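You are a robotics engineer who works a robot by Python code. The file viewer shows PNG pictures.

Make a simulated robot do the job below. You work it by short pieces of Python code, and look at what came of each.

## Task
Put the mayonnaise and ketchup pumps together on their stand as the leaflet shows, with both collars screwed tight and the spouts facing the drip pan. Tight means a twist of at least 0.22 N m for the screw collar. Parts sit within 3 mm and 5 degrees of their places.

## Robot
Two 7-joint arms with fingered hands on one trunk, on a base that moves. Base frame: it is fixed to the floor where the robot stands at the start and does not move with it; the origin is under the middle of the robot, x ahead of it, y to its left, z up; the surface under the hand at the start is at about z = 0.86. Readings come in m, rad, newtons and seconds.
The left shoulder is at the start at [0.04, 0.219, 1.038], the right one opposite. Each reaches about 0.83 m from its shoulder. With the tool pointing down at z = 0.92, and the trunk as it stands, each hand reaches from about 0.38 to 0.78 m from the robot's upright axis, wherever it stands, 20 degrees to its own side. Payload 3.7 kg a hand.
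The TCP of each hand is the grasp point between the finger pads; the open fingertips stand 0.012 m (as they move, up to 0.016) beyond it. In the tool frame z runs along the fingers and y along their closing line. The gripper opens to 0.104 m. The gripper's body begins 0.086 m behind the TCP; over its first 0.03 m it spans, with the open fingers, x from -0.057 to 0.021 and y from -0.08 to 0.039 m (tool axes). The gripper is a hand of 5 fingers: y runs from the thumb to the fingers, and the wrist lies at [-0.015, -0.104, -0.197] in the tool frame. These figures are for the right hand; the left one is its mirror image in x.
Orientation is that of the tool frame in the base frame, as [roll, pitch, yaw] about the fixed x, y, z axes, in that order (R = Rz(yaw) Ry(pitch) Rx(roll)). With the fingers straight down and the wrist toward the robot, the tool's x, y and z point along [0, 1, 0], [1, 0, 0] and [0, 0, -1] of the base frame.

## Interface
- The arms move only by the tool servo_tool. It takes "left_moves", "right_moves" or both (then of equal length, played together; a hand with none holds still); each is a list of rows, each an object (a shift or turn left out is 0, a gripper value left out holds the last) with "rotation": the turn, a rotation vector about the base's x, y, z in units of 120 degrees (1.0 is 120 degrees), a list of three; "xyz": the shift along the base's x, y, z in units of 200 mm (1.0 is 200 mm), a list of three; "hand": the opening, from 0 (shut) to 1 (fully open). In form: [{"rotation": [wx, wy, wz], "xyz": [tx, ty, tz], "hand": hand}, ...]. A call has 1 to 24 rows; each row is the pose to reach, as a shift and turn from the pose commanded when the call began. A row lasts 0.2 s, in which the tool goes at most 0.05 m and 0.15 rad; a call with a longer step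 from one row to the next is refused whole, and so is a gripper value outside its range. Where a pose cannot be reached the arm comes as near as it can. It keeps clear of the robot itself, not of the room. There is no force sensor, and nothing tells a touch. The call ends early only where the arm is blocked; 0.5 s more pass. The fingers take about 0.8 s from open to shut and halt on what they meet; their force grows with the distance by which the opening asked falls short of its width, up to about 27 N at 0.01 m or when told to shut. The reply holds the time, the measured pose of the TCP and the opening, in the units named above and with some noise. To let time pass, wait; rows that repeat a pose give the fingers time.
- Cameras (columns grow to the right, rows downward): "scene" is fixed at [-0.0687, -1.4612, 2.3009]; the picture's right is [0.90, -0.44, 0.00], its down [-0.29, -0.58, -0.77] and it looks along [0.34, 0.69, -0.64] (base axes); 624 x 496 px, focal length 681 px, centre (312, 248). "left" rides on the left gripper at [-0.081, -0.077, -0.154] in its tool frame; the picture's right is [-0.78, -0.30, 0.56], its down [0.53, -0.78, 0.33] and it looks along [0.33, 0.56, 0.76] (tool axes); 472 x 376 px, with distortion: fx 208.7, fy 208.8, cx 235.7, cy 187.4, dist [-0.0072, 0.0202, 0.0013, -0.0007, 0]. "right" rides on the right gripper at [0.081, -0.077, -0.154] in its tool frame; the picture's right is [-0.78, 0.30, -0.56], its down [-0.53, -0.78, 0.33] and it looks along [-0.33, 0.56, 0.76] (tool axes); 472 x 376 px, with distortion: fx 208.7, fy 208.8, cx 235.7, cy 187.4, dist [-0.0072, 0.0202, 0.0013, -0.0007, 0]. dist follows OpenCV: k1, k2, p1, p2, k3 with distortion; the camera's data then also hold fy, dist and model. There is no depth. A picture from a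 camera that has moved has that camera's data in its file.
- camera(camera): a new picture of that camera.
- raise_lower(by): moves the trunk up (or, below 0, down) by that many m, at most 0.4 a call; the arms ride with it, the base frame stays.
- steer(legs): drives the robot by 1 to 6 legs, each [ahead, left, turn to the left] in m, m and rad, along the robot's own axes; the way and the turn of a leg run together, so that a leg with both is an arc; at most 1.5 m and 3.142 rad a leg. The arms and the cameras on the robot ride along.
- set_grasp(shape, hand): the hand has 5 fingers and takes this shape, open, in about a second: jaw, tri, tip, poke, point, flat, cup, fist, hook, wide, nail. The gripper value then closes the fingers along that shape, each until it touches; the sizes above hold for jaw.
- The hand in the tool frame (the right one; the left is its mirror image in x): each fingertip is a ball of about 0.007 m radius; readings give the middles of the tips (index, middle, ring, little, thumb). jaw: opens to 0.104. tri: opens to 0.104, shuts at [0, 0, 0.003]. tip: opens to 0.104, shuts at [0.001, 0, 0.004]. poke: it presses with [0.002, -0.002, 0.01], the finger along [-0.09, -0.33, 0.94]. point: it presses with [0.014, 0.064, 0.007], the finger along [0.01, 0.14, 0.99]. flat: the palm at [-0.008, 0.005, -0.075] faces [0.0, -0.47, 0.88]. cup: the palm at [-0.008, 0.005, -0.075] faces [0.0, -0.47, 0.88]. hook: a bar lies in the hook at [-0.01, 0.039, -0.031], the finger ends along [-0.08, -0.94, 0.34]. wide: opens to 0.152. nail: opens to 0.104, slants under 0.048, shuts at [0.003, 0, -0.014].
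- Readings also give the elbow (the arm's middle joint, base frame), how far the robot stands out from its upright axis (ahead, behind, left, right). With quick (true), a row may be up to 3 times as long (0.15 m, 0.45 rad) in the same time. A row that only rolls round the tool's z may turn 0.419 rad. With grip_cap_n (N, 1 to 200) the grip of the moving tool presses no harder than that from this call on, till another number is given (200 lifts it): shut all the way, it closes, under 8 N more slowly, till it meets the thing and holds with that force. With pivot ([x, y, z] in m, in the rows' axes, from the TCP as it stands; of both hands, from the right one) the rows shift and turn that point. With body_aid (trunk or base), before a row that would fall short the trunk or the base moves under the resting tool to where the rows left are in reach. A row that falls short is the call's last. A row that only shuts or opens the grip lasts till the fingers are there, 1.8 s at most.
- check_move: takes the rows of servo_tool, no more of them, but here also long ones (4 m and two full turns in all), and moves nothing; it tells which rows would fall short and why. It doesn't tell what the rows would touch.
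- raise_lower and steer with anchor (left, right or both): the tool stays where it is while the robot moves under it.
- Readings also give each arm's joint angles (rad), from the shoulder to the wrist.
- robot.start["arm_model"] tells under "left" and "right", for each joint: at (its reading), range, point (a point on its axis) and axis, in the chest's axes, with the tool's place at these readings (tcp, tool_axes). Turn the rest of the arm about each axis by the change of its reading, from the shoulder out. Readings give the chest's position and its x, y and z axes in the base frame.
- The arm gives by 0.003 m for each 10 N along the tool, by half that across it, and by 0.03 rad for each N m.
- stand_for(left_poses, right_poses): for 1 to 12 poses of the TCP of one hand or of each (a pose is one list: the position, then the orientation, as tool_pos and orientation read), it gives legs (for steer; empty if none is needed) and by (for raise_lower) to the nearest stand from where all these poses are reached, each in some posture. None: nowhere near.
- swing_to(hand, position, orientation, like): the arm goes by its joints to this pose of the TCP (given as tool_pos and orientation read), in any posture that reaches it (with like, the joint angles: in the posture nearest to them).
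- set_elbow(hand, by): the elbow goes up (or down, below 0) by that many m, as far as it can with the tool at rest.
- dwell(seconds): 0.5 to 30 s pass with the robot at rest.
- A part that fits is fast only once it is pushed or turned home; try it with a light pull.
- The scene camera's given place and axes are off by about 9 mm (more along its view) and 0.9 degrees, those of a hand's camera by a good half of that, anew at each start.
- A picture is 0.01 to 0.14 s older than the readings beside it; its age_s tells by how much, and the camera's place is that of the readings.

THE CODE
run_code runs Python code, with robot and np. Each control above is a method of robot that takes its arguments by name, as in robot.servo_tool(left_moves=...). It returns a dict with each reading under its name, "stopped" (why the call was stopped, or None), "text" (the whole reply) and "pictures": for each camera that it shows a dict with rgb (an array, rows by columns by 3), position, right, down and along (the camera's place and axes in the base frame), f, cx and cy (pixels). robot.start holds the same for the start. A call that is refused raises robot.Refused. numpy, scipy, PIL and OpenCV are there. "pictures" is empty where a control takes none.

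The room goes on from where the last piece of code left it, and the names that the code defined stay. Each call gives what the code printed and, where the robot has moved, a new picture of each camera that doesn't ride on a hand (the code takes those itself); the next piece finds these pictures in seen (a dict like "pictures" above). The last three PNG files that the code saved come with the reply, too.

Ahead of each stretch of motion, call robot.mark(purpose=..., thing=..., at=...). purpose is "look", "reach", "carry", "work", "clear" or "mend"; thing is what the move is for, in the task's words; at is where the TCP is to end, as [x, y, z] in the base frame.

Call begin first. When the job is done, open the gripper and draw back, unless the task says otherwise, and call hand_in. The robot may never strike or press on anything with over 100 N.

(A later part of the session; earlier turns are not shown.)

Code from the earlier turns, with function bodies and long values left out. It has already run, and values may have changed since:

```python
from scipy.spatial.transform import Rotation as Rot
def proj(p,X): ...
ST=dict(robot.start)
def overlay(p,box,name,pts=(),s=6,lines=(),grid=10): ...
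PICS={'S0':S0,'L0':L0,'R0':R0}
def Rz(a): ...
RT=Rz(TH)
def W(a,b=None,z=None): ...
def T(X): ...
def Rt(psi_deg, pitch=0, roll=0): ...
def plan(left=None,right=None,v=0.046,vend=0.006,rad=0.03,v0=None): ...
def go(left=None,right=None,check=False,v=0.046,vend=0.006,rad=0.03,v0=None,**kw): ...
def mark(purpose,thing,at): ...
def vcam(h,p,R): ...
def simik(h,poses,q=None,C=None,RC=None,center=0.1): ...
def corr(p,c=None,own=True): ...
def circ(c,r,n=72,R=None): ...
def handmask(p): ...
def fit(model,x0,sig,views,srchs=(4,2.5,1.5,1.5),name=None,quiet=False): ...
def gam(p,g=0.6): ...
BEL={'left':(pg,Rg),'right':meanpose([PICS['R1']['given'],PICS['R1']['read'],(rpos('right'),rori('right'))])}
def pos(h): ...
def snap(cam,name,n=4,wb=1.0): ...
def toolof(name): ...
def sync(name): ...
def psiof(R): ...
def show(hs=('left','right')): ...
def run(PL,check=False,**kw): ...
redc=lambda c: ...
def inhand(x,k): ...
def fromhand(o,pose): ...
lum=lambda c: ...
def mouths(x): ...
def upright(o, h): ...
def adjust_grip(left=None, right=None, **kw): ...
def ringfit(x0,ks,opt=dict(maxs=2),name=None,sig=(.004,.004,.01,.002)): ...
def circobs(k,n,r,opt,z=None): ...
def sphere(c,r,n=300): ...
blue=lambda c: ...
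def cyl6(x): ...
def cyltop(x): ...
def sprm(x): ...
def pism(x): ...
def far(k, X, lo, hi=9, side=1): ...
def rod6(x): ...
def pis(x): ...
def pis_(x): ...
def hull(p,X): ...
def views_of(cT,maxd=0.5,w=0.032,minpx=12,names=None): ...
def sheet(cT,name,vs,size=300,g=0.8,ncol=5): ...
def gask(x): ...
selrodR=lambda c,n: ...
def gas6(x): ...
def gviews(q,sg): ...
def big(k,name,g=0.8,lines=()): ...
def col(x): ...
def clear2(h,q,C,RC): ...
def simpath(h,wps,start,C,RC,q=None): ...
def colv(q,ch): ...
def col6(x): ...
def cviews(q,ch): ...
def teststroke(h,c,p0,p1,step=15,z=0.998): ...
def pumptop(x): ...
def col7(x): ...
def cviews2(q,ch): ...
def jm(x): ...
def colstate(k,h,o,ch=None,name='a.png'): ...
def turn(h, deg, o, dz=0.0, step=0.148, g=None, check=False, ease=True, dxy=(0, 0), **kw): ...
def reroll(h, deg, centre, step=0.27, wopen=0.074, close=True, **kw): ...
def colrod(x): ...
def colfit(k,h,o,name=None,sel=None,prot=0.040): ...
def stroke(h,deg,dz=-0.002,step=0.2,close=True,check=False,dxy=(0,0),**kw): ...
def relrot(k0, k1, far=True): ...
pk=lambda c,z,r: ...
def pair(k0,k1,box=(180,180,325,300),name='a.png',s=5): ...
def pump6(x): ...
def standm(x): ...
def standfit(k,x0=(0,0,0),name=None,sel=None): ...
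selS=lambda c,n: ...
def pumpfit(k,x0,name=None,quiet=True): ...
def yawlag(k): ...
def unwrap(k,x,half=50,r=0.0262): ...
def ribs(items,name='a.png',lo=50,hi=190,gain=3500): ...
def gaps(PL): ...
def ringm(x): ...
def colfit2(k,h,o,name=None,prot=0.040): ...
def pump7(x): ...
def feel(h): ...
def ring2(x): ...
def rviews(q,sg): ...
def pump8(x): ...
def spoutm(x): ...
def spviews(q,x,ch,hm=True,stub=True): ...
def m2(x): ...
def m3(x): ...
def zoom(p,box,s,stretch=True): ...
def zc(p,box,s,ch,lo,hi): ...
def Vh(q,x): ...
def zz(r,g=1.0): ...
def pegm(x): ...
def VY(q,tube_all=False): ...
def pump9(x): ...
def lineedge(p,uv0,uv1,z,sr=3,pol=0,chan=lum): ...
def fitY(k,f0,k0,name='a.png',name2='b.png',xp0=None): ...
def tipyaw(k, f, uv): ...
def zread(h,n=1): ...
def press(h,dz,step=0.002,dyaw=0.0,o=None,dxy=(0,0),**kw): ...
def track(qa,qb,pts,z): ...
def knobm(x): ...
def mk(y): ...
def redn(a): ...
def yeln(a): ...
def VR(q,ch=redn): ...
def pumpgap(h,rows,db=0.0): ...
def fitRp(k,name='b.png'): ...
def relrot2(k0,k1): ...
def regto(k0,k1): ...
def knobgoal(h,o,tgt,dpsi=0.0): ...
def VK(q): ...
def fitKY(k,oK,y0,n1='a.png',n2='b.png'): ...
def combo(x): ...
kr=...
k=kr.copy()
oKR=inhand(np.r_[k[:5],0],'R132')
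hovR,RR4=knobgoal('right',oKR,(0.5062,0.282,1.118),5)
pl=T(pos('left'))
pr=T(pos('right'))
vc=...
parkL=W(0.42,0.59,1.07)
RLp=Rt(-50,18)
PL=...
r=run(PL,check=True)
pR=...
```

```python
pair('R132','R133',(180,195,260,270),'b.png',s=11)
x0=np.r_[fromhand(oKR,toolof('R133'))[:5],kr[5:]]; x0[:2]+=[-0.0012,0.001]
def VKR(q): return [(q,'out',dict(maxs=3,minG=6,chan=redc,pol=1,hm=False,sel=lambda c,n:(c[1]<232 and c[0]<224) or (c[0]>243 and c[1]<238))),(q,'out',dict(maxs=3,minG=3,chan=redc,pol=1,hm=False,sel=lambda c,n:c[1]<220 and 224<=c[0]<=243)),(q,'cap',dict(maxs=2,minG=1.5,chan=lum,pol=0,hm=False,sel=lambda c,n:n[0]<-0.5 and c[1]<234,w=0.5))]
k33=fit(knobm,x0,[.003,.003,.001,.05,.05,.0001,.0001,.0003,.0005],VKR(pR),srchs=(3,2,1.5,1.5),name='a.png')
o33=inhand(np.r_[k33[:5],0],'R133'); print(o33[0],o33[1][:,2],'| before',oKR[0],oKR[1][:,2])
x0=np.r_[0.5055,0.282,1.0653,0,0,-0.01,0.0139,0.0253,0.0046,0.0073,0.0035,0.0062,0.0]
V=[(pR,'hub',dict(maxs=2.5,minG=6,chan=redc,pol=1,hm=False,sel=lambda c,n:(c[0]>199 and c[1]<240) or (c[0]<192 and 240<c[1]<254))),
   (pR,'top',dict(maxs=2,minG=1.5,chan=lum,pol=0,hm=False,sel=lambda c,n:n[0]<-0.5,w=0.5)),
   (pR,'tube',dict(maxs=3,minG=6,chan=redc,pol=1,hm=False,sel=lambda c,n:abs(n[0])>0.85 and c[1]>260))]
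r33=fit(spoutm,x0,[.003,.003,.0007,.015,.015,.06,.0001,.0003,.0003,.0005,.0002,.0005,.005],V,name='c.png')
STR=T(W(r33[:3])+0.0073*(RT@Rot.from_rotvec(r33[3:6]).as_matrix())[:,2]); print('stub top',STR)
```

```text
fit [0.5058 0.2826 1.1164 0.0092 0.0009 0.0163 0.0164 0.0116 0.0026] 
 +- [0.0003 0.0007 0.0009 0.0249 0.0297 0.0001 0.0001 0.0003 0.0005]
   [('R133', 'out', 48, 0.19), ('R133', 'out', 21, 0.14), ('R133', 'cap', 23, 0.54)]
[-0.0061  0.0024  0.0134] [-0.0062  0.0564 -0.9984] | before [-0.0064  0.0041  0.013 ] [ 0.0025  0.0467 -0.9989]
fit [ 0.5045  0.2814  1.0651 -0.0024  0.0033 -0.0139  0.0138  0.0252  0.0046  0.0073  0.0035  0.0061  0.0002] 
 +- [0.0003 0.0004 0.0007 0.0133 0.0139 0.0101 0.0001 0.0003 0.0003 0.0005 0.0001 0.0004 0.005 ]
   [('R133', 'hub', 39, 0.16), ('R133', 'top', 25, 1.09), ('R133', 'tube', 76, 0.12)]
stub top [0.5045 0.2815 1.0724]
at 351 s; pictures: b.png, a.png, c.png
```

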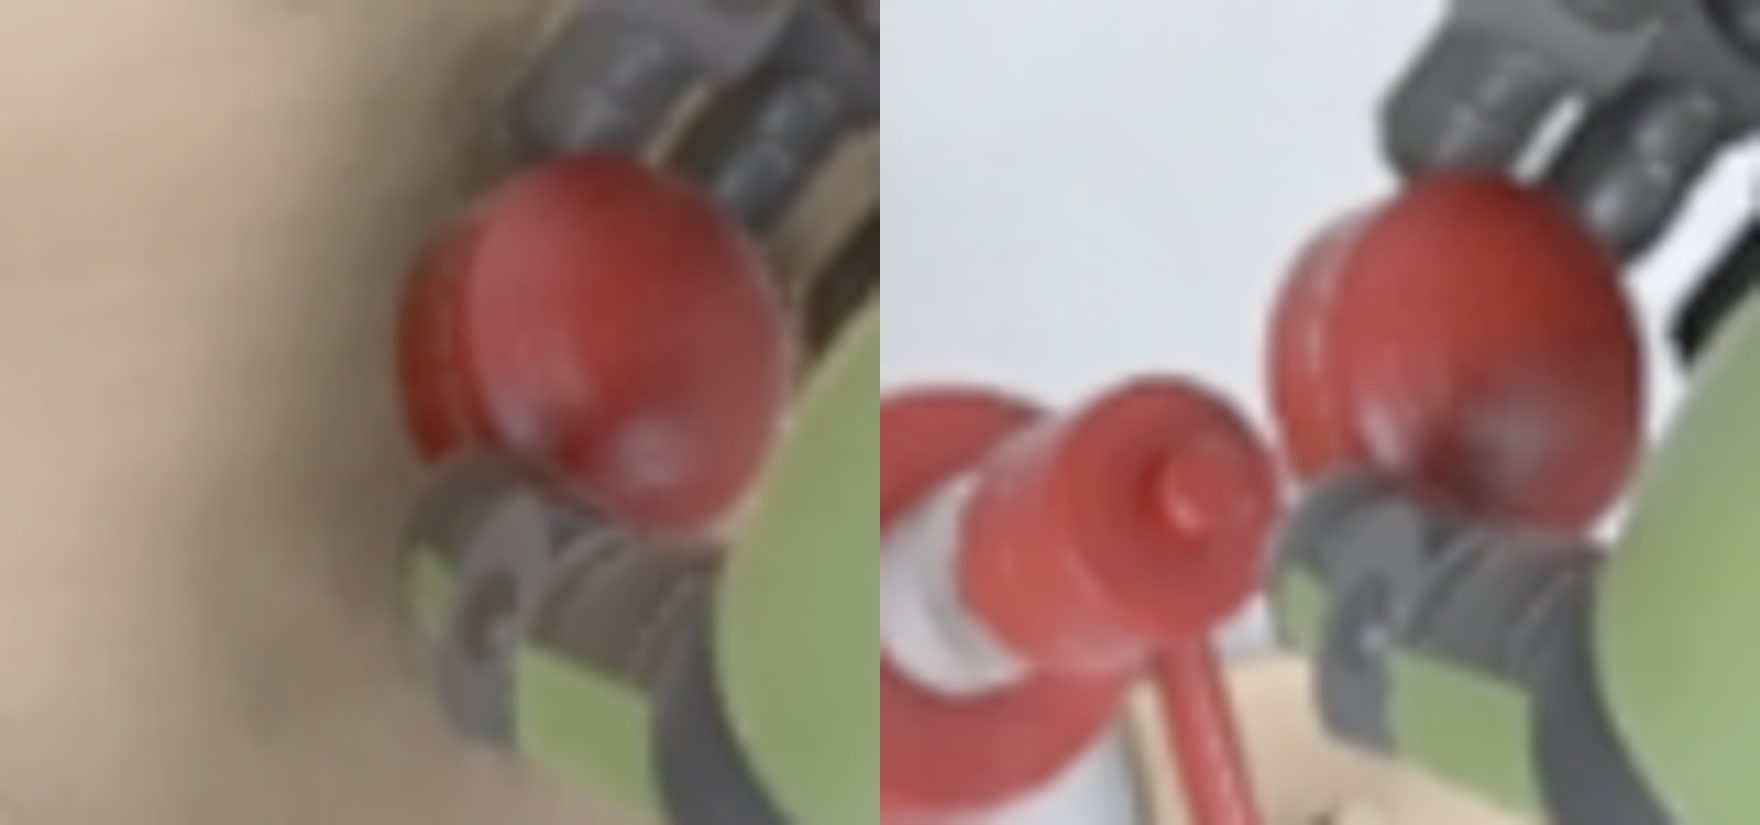

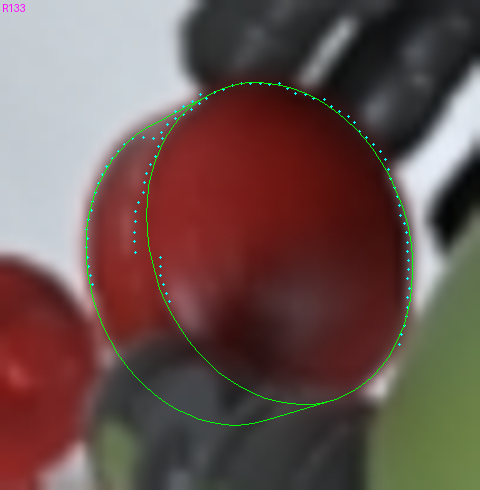

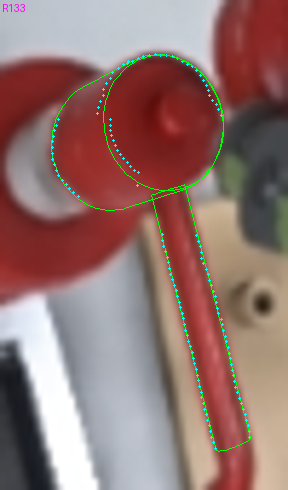

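```python
sync('R133')
ax=np.array([-0.002,0.050,-1.0]); ax/=np.linalg.norm(ax); Rk=Rot.from_rotvec(np.cross(o33[1][:,2],ax)).as_matrix()@o33[1]
oKR2=(np.array([-0.006,0.0022,0.0133]),Rk)
gR,RR5=knobgoal('right',oKR2,STR+[0,0,0.004]); print(T(gR),psiof(RR5),RT.T@RR5[:,2])
mark('carry','red knob',gR)
go(right=[(gR+[0,0,0.012],RR5,None),(gR,RR5,None)],v=0.014,vend=0.004,rad=0.005)
show(['right']); pR=snap('right','R134'); pL=snap('left','L134')
print(np.array(ST['right_fingertips']).reshape(-1,3)[[0,1,4]].ravel())
overlay(gam(pR,1.0),(175,195,275,315),'a.png',s=8); overlay(gam(pL,1.0),(235,25,325,125),'b.png',s=9)
```

```text
[0.5062 0.2879 1.0895] -40.14909596202045 [ 0.0369 -0.0337 -0.9988]
right T [0.5069 0.2881 1.0907] psi -40.16 tilt [ 1.94 -1.93] read-cmd [0.6 0.2 1.2] [-0.  3. -0.] w 0.0272 elb [0.355 0.068 1.359] q [ 1.98  0.17 -1.9   1.69 -1.75  1.7  -0.94]
t 351.8 base [0.0098 0.303 ] hd 3.1 chest z 1.2365
R134 cam-cmd [1.  0.  1.7] [-1.  1. -1.] read-cmd [0.6 0.2 1.2] [-0.  3. -0.]
L134 cam-cmd [1.3 0.4 0.4] [-7.  2. -1.] read-cmd [ 0.6  0.3 -1. ] [-6.  0.  0.]
[ 0.0058  0.0201  0.0039 -0.0108  0.0227  0.0028 -0.0002 -0.0194  0.0026]
at 352 s; pictures: scene, a.png, b.png
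```

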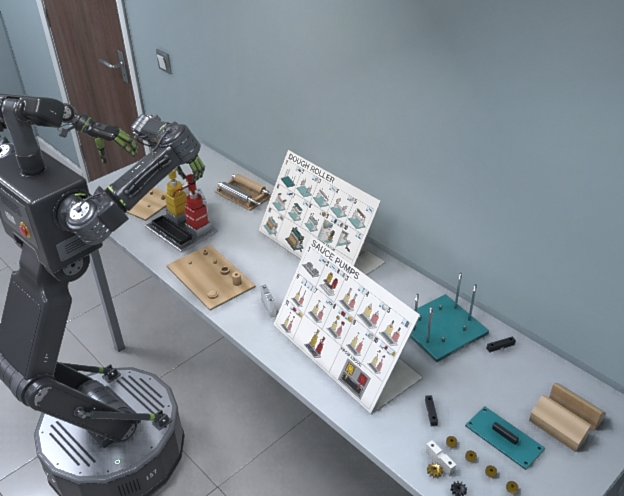

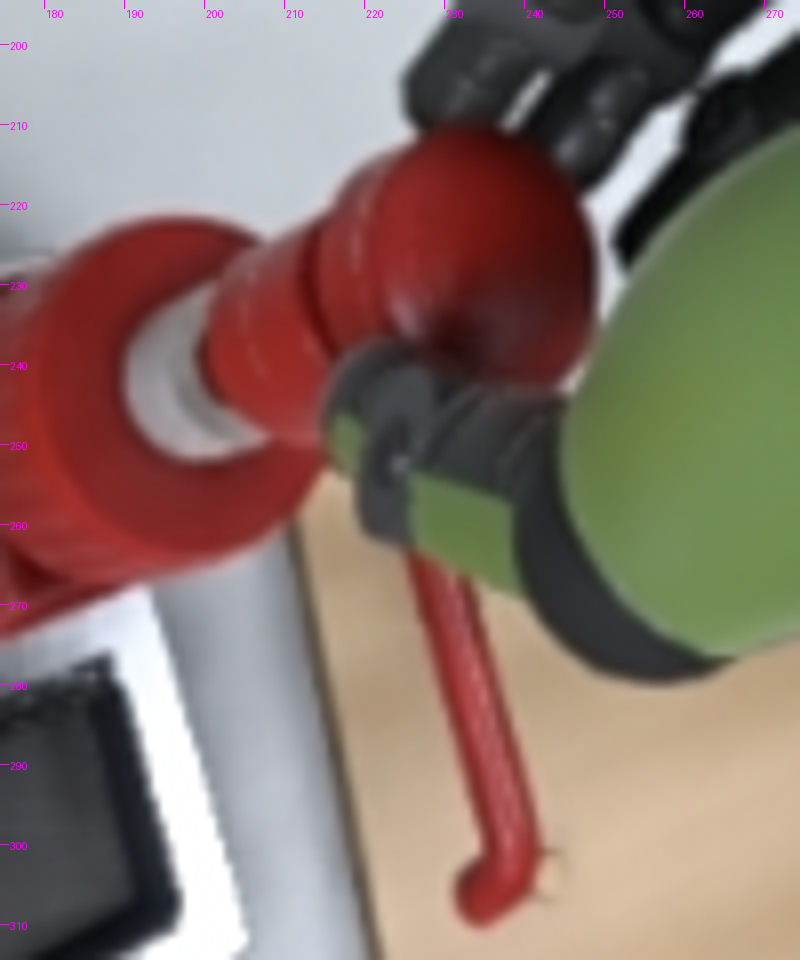

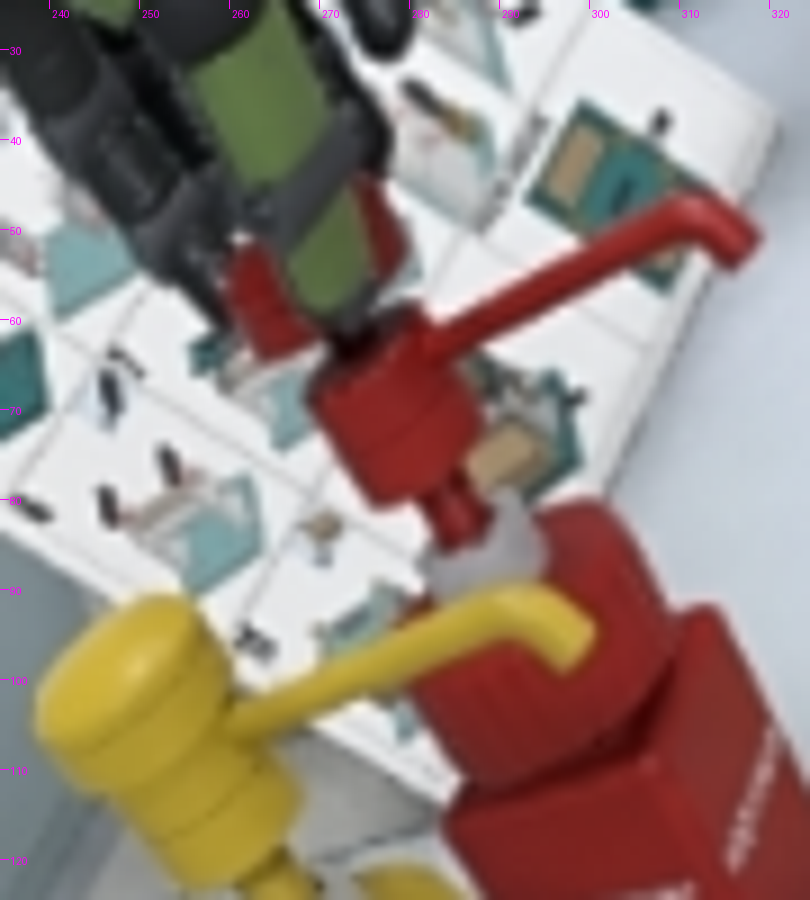

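```python
def fitKR(k,oK,y0,n1='a.png',n2='b.png'):
    q=corr(PICS[k]); x0=np.r_[fromhand(oK,toolof(k))[:5],k33[5:]]
    V=[(q,'out',dict(maxs=3,minG=6,chan=redc,pol=1,hm=False,sel=lambda c,n:(c[1]<220 and c[0]<224) or (c[0]>243 and c[1]<238))),(q,'out',dict(maxs=3,minG=3,chan=redc,pol=1,hm=False,sel=lambda c,n:c[1]<220 and 224<=c[0]<=243)),(q,'out',dict(maxs=2,minG=2,chan=lum,pol=1,hm=False,sel=lambda c,n:c[0]<218 and 222<c[1]<237,w=0.6))]
    kk=fit(knobm,x0,[.003,.003,.0005,.02,.02,.0001,.0001,.0003,.0005],V,srchs=(3,2,1.5,1.5),name=n1)
    o=inhand(np.r_[kk[:5],0],k); print('in hand',o[0],o[1][:,2])
    V=[(q,'hub',dict(maxs=2.5,minG=6,chan=redc,pol=1,hm=False,sel=lambda c,n:(c[0]<213 and c[1]<236 and c[0]>0 and not(203<c[0]<209 and c[1]<228)) or (c[0]<208 and c[1]>242))),
       (q,'tube',dict(maxs=3,minG=6,chan=redc,pol=1,hm=False,sel=lambda c,n:abs(n[0])>0.85 and c[1]>272))]
    yy=fit(spoutm,y0,[.003,.003,.0005,.005,.005,.06,.0001,.0002,.0003,.0005,.0001,.0002,.002],V,name=n2)
    print('knob - hub',kk[:3]-yy[:3],'yaw',yy[5]); return kk,o,yy
k34,o34,r34=fitKR('R134',oKR2,r33)
overlay(gam(pL,1.0),(250,35,300,90),'c.png',s=16,lines=[hull(pL,knobm(k34)['out']) if False else circ(W(*k34[:3]),0.0164),circ(W(k34[0],k34[1],k34[2]+0.012),0.0164),circ(W(*r34[:3]),0.0139),circ(W(r34[0],r34[1],r34[2]-0.025),0.0139)])
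```

```text
fit [ 0.5051  0.2818  1.0774 -0.0035 -0.0056  0.0163  0.0164  0.0117  0.0026] 
 +- [0.0002 0.0004 0.0005 0.0184 0.018  0.0001 0.0001 0.0003 0.0005]
   [('R134', 'out', 34, 0.28), ('R134', 'out', 21, 0.11), ('R134', 'out', 15, 0.11)]
in hand [-0.0058  0.0021  0.0133] [-0.004   0.0426 -0.9991]
fit [ 0.5047  0.2803  1.0651 -0.0024  0.0032 -0.0167  0.0138  0.0252  0.0046  0.0073  0.0035  0.0061  0.0002] 
 +- [0.0003 0.0004 0.0005 0.005  0.005  0.0079 0.0001 0.0002 0.0003 0.0005 0.0001 0.0002 0.002 ]
   [('R134', 'hub', 21, 0.19), ('R134', 'tube', 49, 0.08)]
knob - hub [0.0004 0.0015 0.0123] yaw -0.016741028446472316
at 352 s; pictures: a.png, b.png, c.png
```

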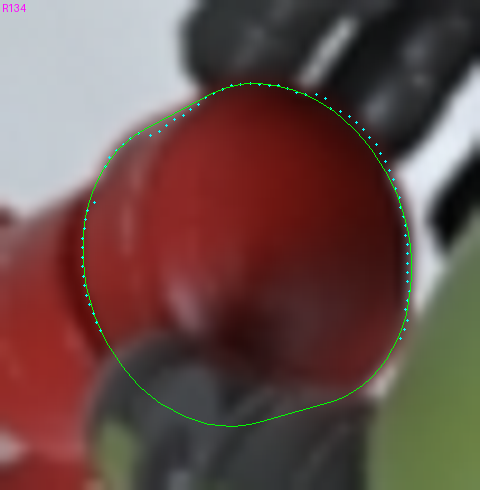

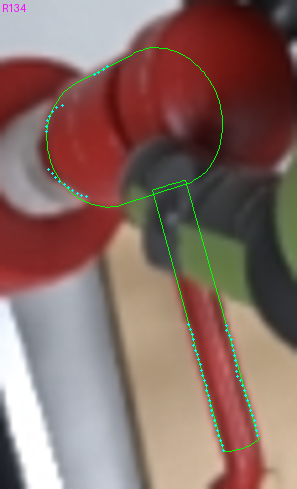

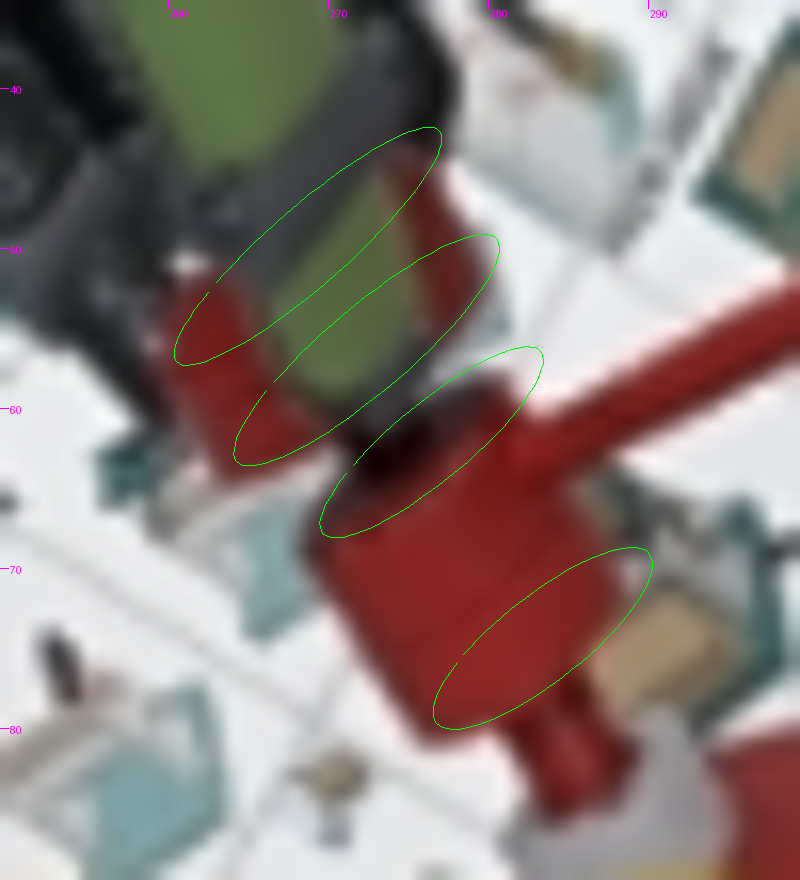

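```python
sync('R134'); p,R=BEL['right']; sh=RT@np.array([-0.0004,-0.0011,0])
rows=[(p+sh+[0,0,dz],R,0.0) for dz in (-0.002,-0.0045,-0.007,-0.009)]
mark('carry','red knob',rows[-1][0])
run({'right':rows}); show(['right']); pR=snap('right','R135',wb=0.3); pL=snap('left','L135')
print(np.array(ST['right_fingertips']).reshape(-1,3)[[0,1,4]].ravel())
k35,o35,r35=fitKR('R135',o34,r34); x=relrot2('R134','R135')
pair('R134','R135',(175,195,275,315),'a.png',s=7); pair('L134','L135',(250,35,325,100),'c.png',s=11)
```

```text
right T [0.5071 0.2873 1.0817] psi -40.16 tilt [ 1.94 -1.93] read-cmd [0.8 0.4 0.2] [0. 2. 0.] w 0.0273 elb [0.358 0.069 1.353] q [ 1.97  0.17 -1.91  1.7  -1.76  1.69 -0.93]
t 353.4 base [0.0098 0.303 ] hd 3.1 chest z 1.2365
R135 cam-cmd [0.5 0.4 1. ] [-0.  1. -2.] read-cmd [0.8 0.4 0.2] [0. 2. 0.]
L135 cam-cmd [1.3 0.4 0.4] [-7.  2. -1.] read-cmd [ 0.5  0.3 -1. ] [-5.  1.  0.]
[ 0.0072  0.0211  0.004  -0.0108  0.0227  0.0028 -0.0002 -0.0194  0.0026]
fit [ 0.5052  0.2807  1.0688 -0.0016 -0.0073  0.0163  0.0164  0.0116  0.0025] 
 +- [0.0002 0.0005 0.0005 0.0195 0.0182 0.0001 0.0001 0.0003 0.0005]
   [('R135', 'out', 35, 0.29), ('R135', 'out', 21, 0.15), ('R135', 'out', 0, None)]
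in hand [-0.0061  0.0023  0.0133] [-0.0073  0.0416 -0.9991]
fit [ 0.5047  0.2801  1.0651 -0.0024  0.0032 -0.0236  0.0138  0.0252  0.0046  0.0073  0.0035  0.0061  0.0003] 
 +- [0.0004 0.0004 0.0005 0.005  0.005  0.0077 0.0001 0.0002 0.0003 0.0005 0.0001 0.0002 0.002 ]
   [('R135', 'hub', 16, 0.18), ('R135', 'tube', 51, 0.07)]
knob - hub [0.0005 0.0005 0.0037] yaw -0.023635442372206328
R134 R135 115 shift mm [ 0.   -2.24 -8.73] rot mrad [3.1  2.74 0.09] med 0.146
at 354 s; pictures: scene, b.png, a.png, c.png
```

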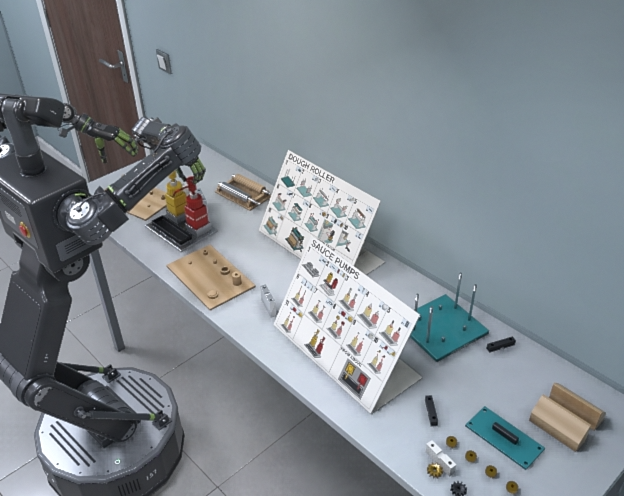

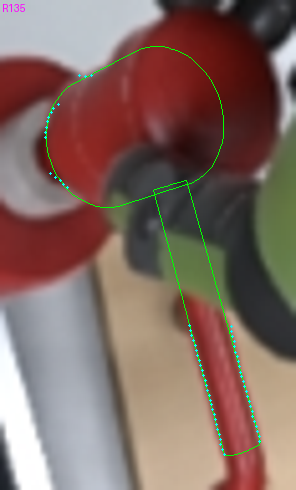

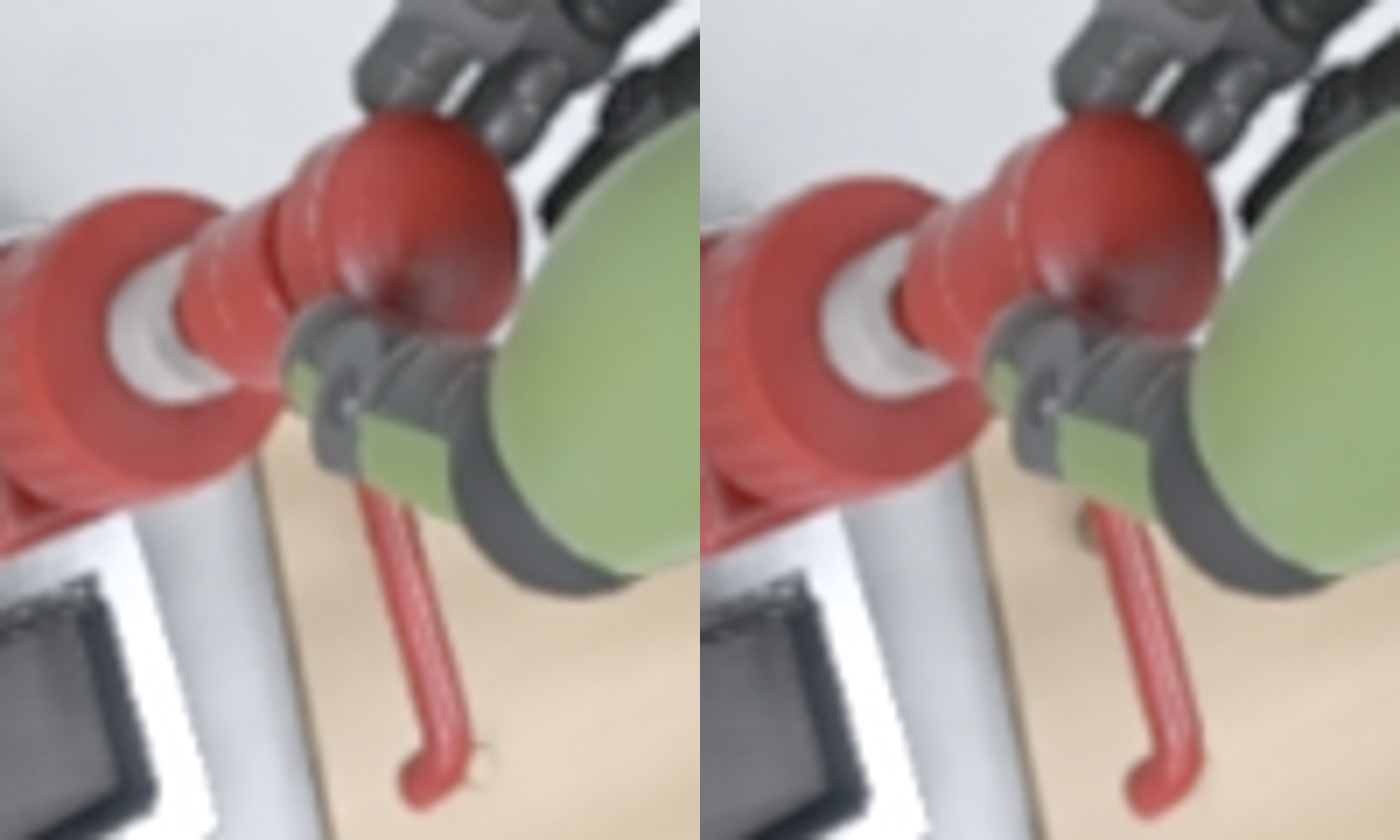

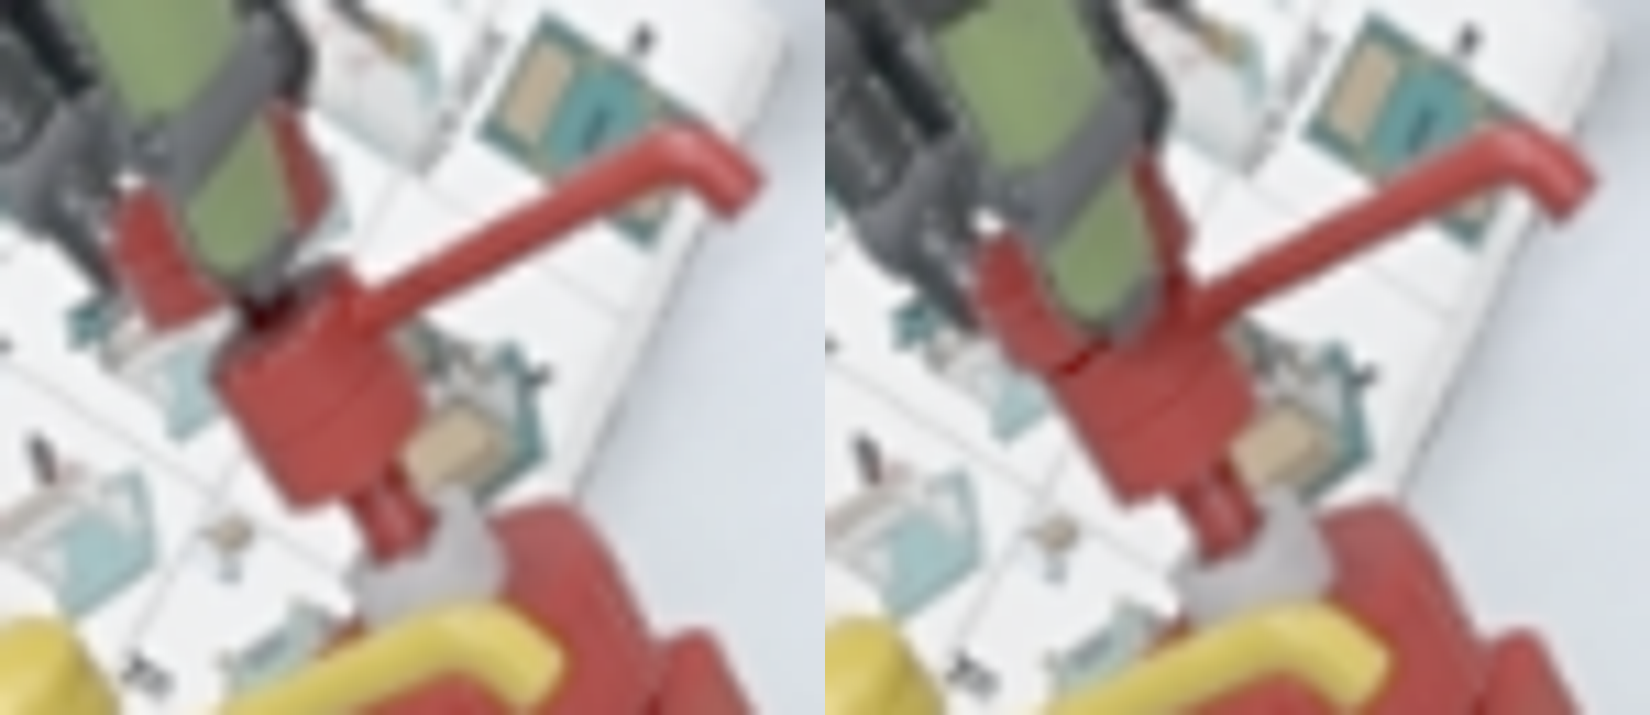

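```python
mark('work','red knob',pos('right')+[0,0,-0.0128])
press('right',-0.0128,step=0.0022,dxy=(-0.0008,0)); show(['right']); pR=snap('right','R136',wb=0.0); pL=snap('left','L136')
print(np.array(ST['right_fingertips']).reshape(-1,3)[[0,1,4]].ravel())
x=relrot2('R135','R136')
pair('R135','R136',(175,195,275,315),'a.png',s=7); pair('L135','L136',(250,35,325,100),'c.png',s=11)
```

```text
right T [0.5054 0.2886 1.0755] psi -40.36 tilt [ 2.54 -1.93] read-cmd [-0.1  1.7  6.8] [ 0. -9. -3.] w 0.0274 elb [0.357 0.071 1.348] q [ 1.96  0.17 -1.92  1.7  -1.78  1.68 -0.91]
t 355.3 base [0.0098 0.303 ] hd 3.1 chest z 1.2349
R136 cam-cmd [2.  1.3 8.2] [  1. -13.  -3.] read-cmd [-0.1  1.7  6.8] [ 0. -9. -3.]
L136 cam-cmd [-0.4 -0.3  0.9] [-7.  2. -1.] read-cmd [-0.6  1.2  1.2] [-5.  1.  0.]
[ 0.0071  0.0208  0.0032 -0.0118  0.0233  0.0025  0.001  -0.017   0.0031]
R135 R136 110 shift mm [-0.69  0.49 -5.08] rot mrad [ 3.67 -9.06 -1.67] med 0.148
at 356 s; pictures: scene, a.png, c.png
```

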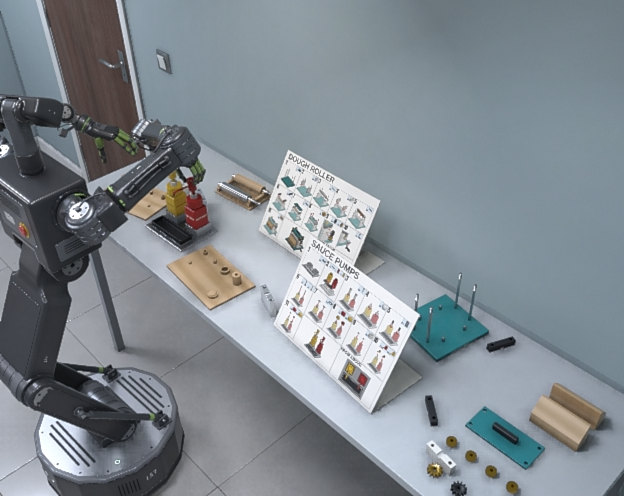

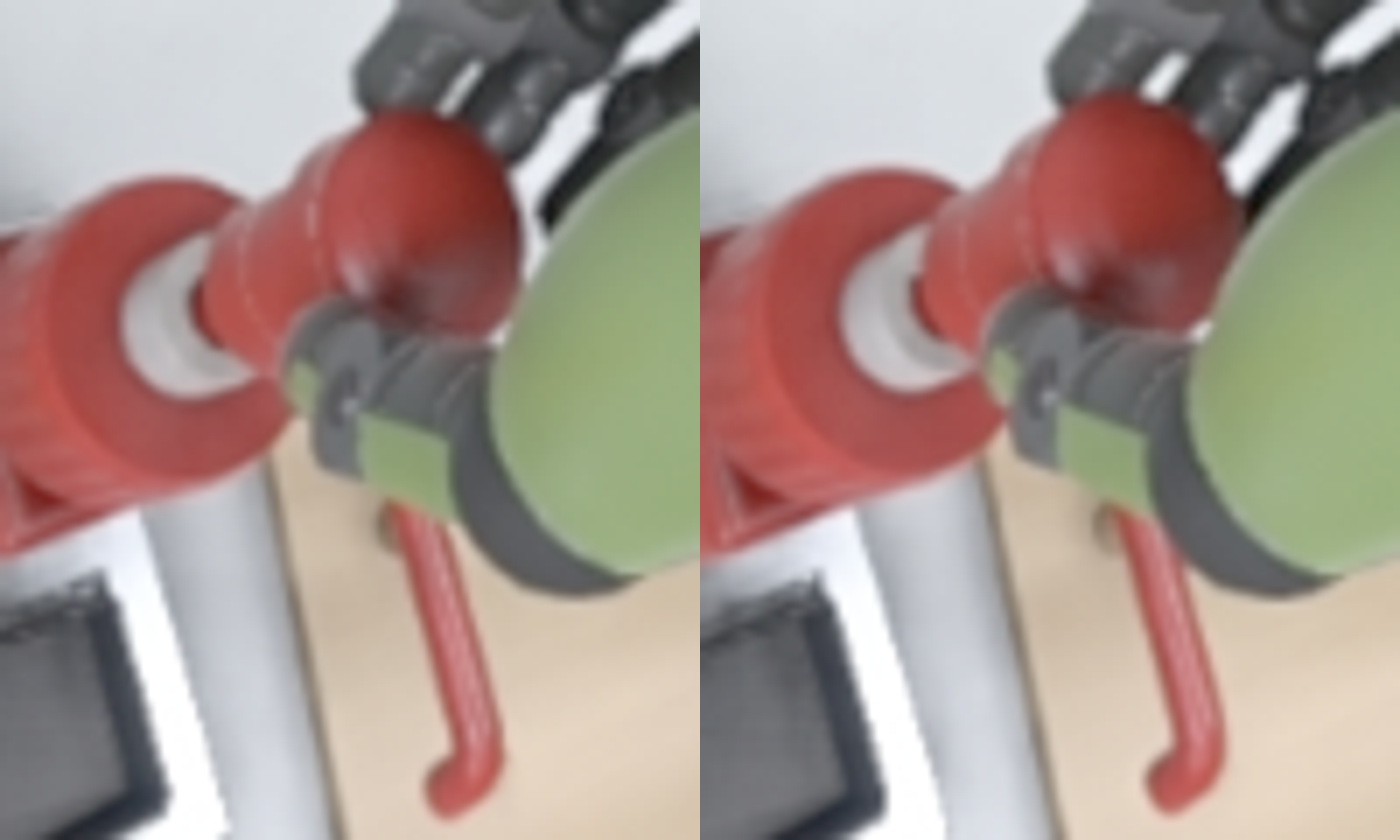

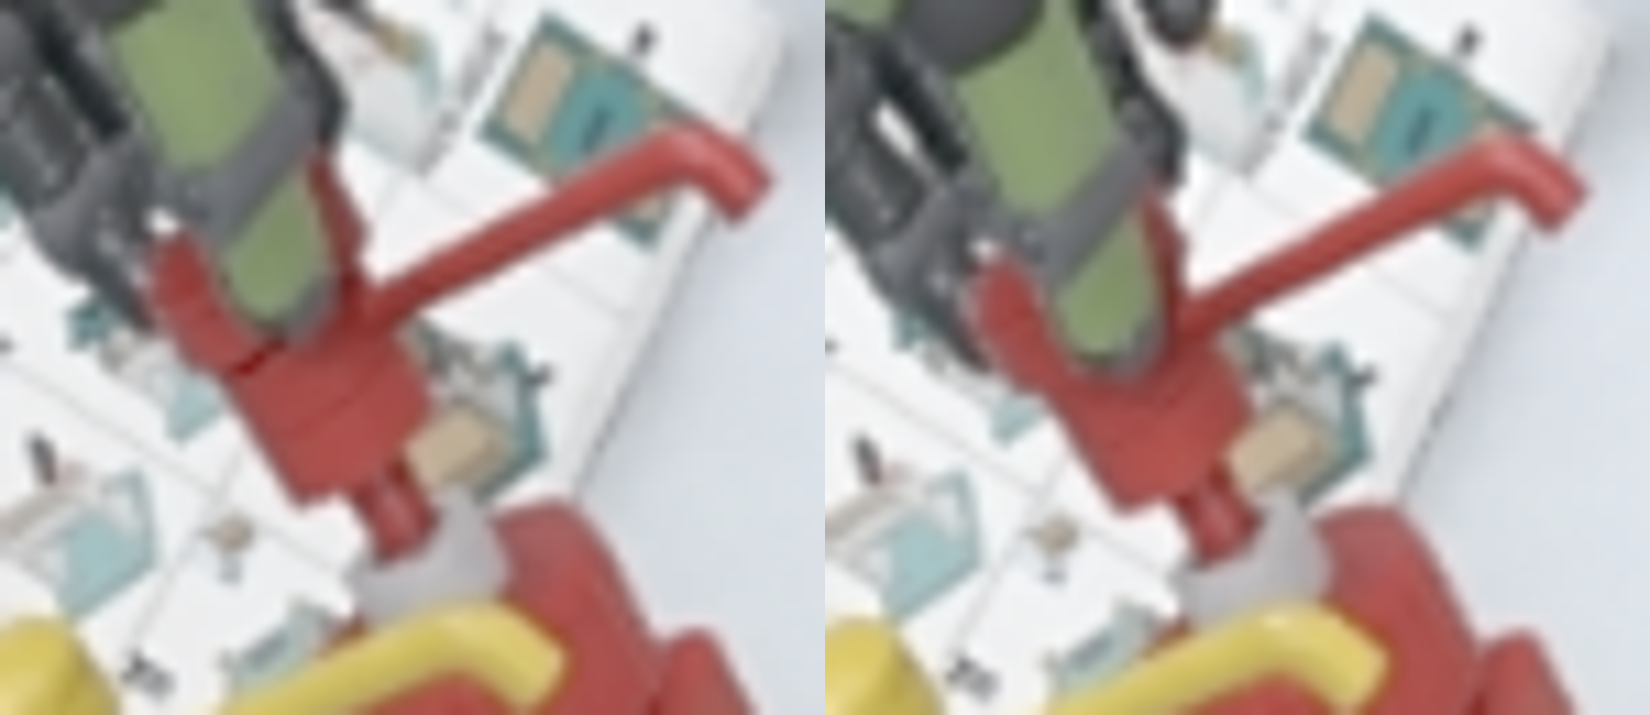

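```python
dz=1.0922-pos('right')[2]
mark('work','red knob',pos('right')+[0,0,dz])
p,R=BEL['right']; o=np.array([-0.0062,0.003,0]); c=p+R@o; rows=[]
for f,fy in ((0.17,0),(0.35,0),(0.52,0.3),(0.69,0.7),(0.85,1),(1.0,1)):
    Rn=Rz(0.056*fy)@R; rows.append((c+RT@np.array([0.0006,0.0004,dz])*f-Rn@o,Rn,0.0))
run({'right':rows}); show(['right']); pR=snap('right','R137',wb=0.0); pL=snap('left','L137')
print(np.array(ST['right_fingertips']).reshape(-1,3)[[0,1,4]].ravel())
pair('L135','L137',(245,25,345,150),'c.png',s=8); pair('R134','R137',(175,195,275,315),'a.png',s=7)
def comboR(k,z0,yaw0,name='b.png',free=False):
    q=corr(PICS[k])
    V=[(q,'kout',dict(maxs=3,minG=4,chan=redc,pol=1,hm=False,sel=lambda c,n:c[1]<220 or (c[0]>243 and c[1]<(236 if not free else 260)))),
       (q,'hub',dict(maxs=2.5,minG=6,chan=redc,pol=1,hm=False,sel=lambda c,n:(c[0]<216 and 221<c[1]<232) or (c[0]<214 and c[1]>240))),
       (q,'tube',dict(maxs=3,minG=6,chan=redc,pol=1,hm=False,sel=lambda c,n:abs(n[0])>0.85 and c[1]>(278 if not free else 286)))]
    return fit(combo,[0.505,0.2812,z0,0.0,0.0,yaw0,0.001],[.003,.003,.0015,.015,.015,.06,.002],V,srchs=(4,3,2,1.5),name=name)
c37=comboR('R137',1.0795,0.03)
```

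```text
right T [0.5046 0.2877 1.0907] psi -36.88 tilt [ 1.71 -2.07] read-cmd [-1.2  0.3 -1.5] [-4.  8.  1.] w 0.0275 elb [0.355 0.06  1.359] q [ 1.99  0.19 -1.89  1.72 -1.77  1.68 -0.98]
t 357.2 base [0.0098 0.303 ] hd 3.1 chest z 1.2358
R137 cam-cmd [0.2 0.2 0.5] [-3.  6.  0.] read-cmd [-1.2  0.3 -1.5] [-4.  8.  1.]
L137 cam-cmd [ 0.2 -1.2  0.9] [-7.  3. -0.] read-cmd [-0.4  1.1  0.1] [-5.  1.  0.]
[ 0.0043  0.0209  0.0047 -0.0114  0.0235  0.0035 -0.0001 -0.0182  0.0027]
fit [ 0.504   0.2812  1.0786  0.0013 -0.0076  0.0114 -0.0001] 
 +- [0.0002 0.0007 0.001  0.0139 0.0086 0.0094 0.0006]
   [('R137', 'kout', 54, 0.18), ('R137', 'hub', 23, 0.21), ('R137', 'tube', 39, 0.05)]
at 357 s; pictures: scene, c.png, a.png, b.png
```

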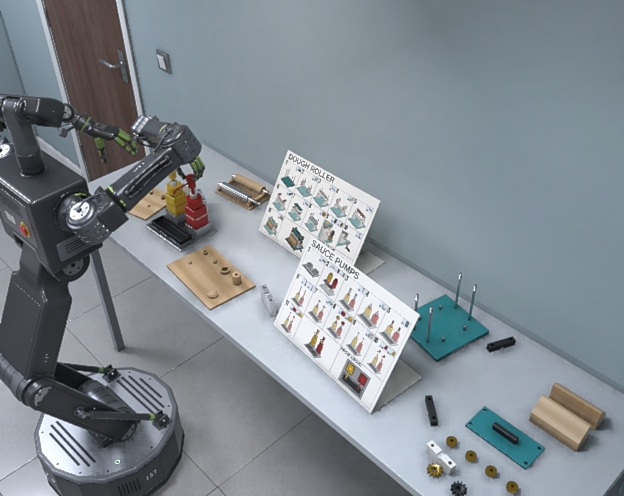

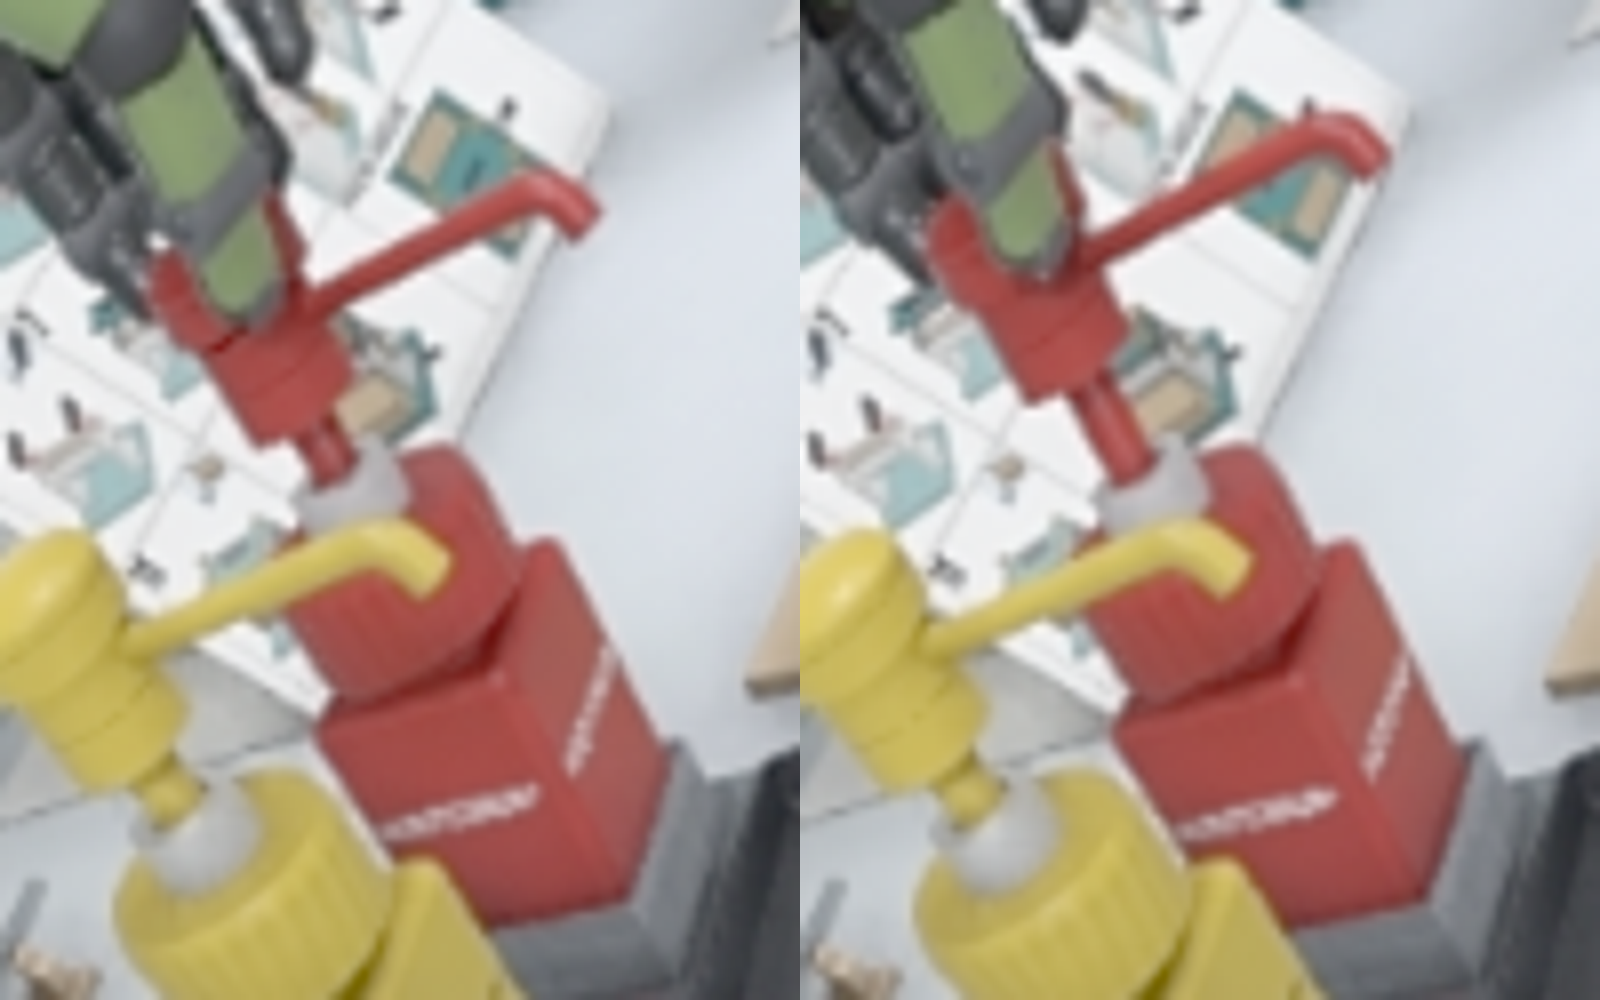

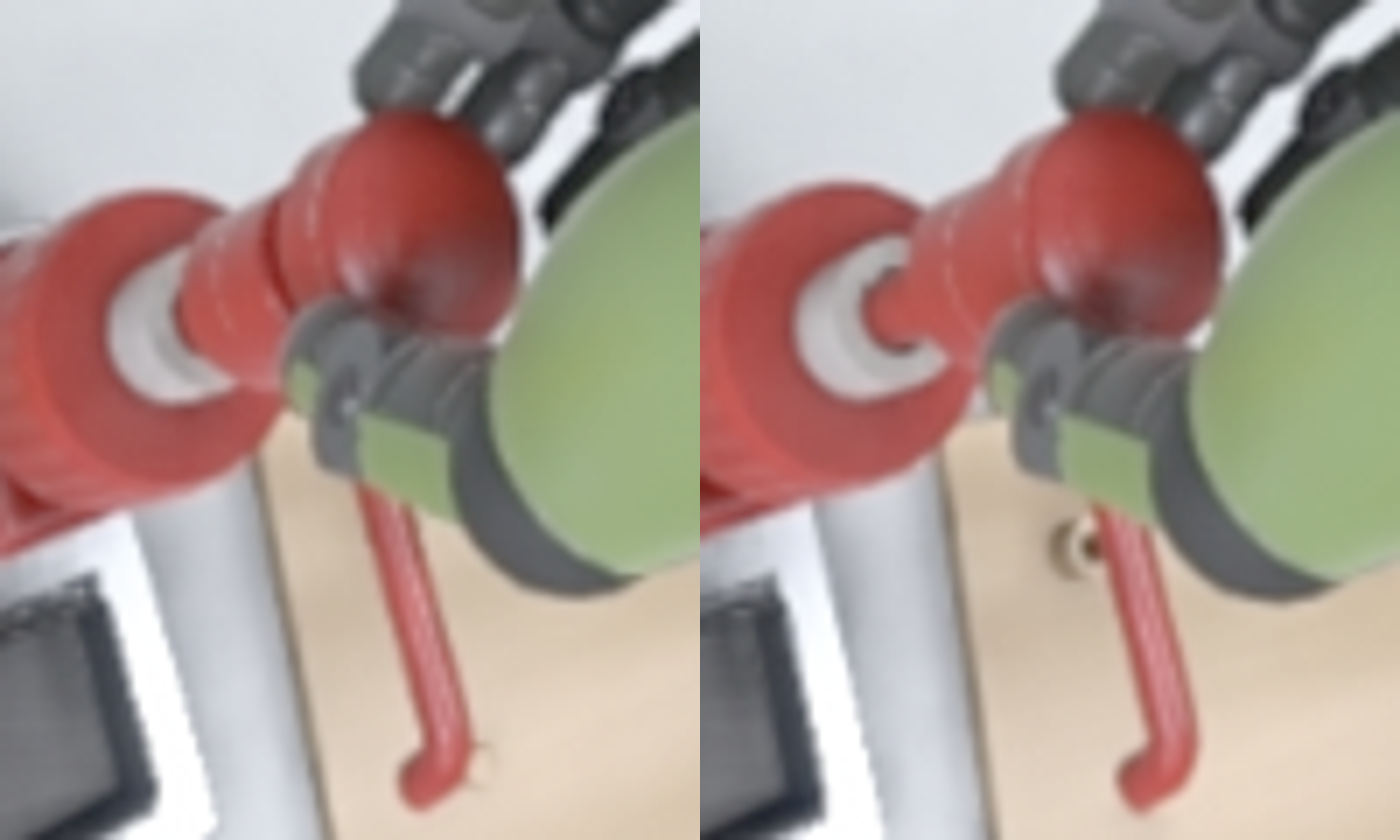

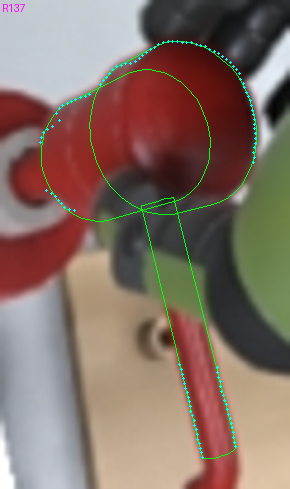

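```python
mark('work','red knob',pos('right')+[0,0,0.0045])
press('right',0.0045,step=0.0023,dyaw=0.02,o=(-0.006,0.0025,0),dxy=(0.0008,0)); show(['right']); pR=snap('right','R138',wb=0.0); pL=snap('left','L138')
pair('L137','L138',(245,25,345,150),'c.png',s=8)
c38=comboR('R138',1.083,0.03)
qa=corr(PICS['L137']); qb=regto('L137','L138')
track(qa,qb,[(314,93),(301,81),(302,127),(320,114),(322,146),(293,92)],[0.975,1.008,0.93,0.93,0.87,1.05])
```

```text
right T [0.5056 0.2868 1.0947] psi -35.62 tilt [ 1.87 -1.97] read-cmd [-0.9 -0.7 -2. ] [-3.  6.  3.] w 0.0256 elb [0.355 0.059 1.36 ] q [ 2.    0.2  -1.89  1.73 -1.77  1.67 -1.  ]
t 358.2 base [0.0098 0.303 ] hd 3.1 chest z 1.2359
R138 cam-cmd [-0.4 -0.2 -1.6] [-3.  5.  1.] read-cmd [-0.9 -0.7 -2. ] [-3.  6.  3.]
L138 cam-cmd [ 0.3 -1.1  0.8] [-7.  3.  0.] read-cmd [-0.7  1.   0.1] [-5.  1.  0.]
fit [ 0.5049  0.2807  1.0821  0.0006 -0.0075  0.0429 -0.0004] 
 +- [0.0002 0.0007 0.0011 0.0139 0.0087 0.0097 0.0006]
   [('R138', 'kout', 55, 0.26), ('R138', 'hub', 22, 0.21), ('R138', 'tube', 38, 0.05)]
L137 L138 68 shift mm [-0.03  0.05 -0.12] rot mrad [-0.3  -0.17 -0.02] med 0.019
(314, 93) 0.975 moved px [-0.75 -1.05]  per mm of lift [-0.21 -0.42]
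(301, 81) 1.008 moved px [-0.07 -0.6 ]  per mm of lift [-0.23 -0.45]
(302, 127) 0.93 moved px [-0.75 -0.81]  per mm of lift [-0.21 -0.34]
(320, 114) 0.93 moved px [-0.67 -0.91]  per mm of lift [-0.19 -0.37]
(322, 146) 0.87 moved px [0.08 0.18]  per mm of lift [-0.18 -0.31]
(293, 92) 1.05 moved px [-0.8  -0.16]  per mm of lift [-0.32 -0.57]
at 359 s; pictures: scene, c.png, b.png
```

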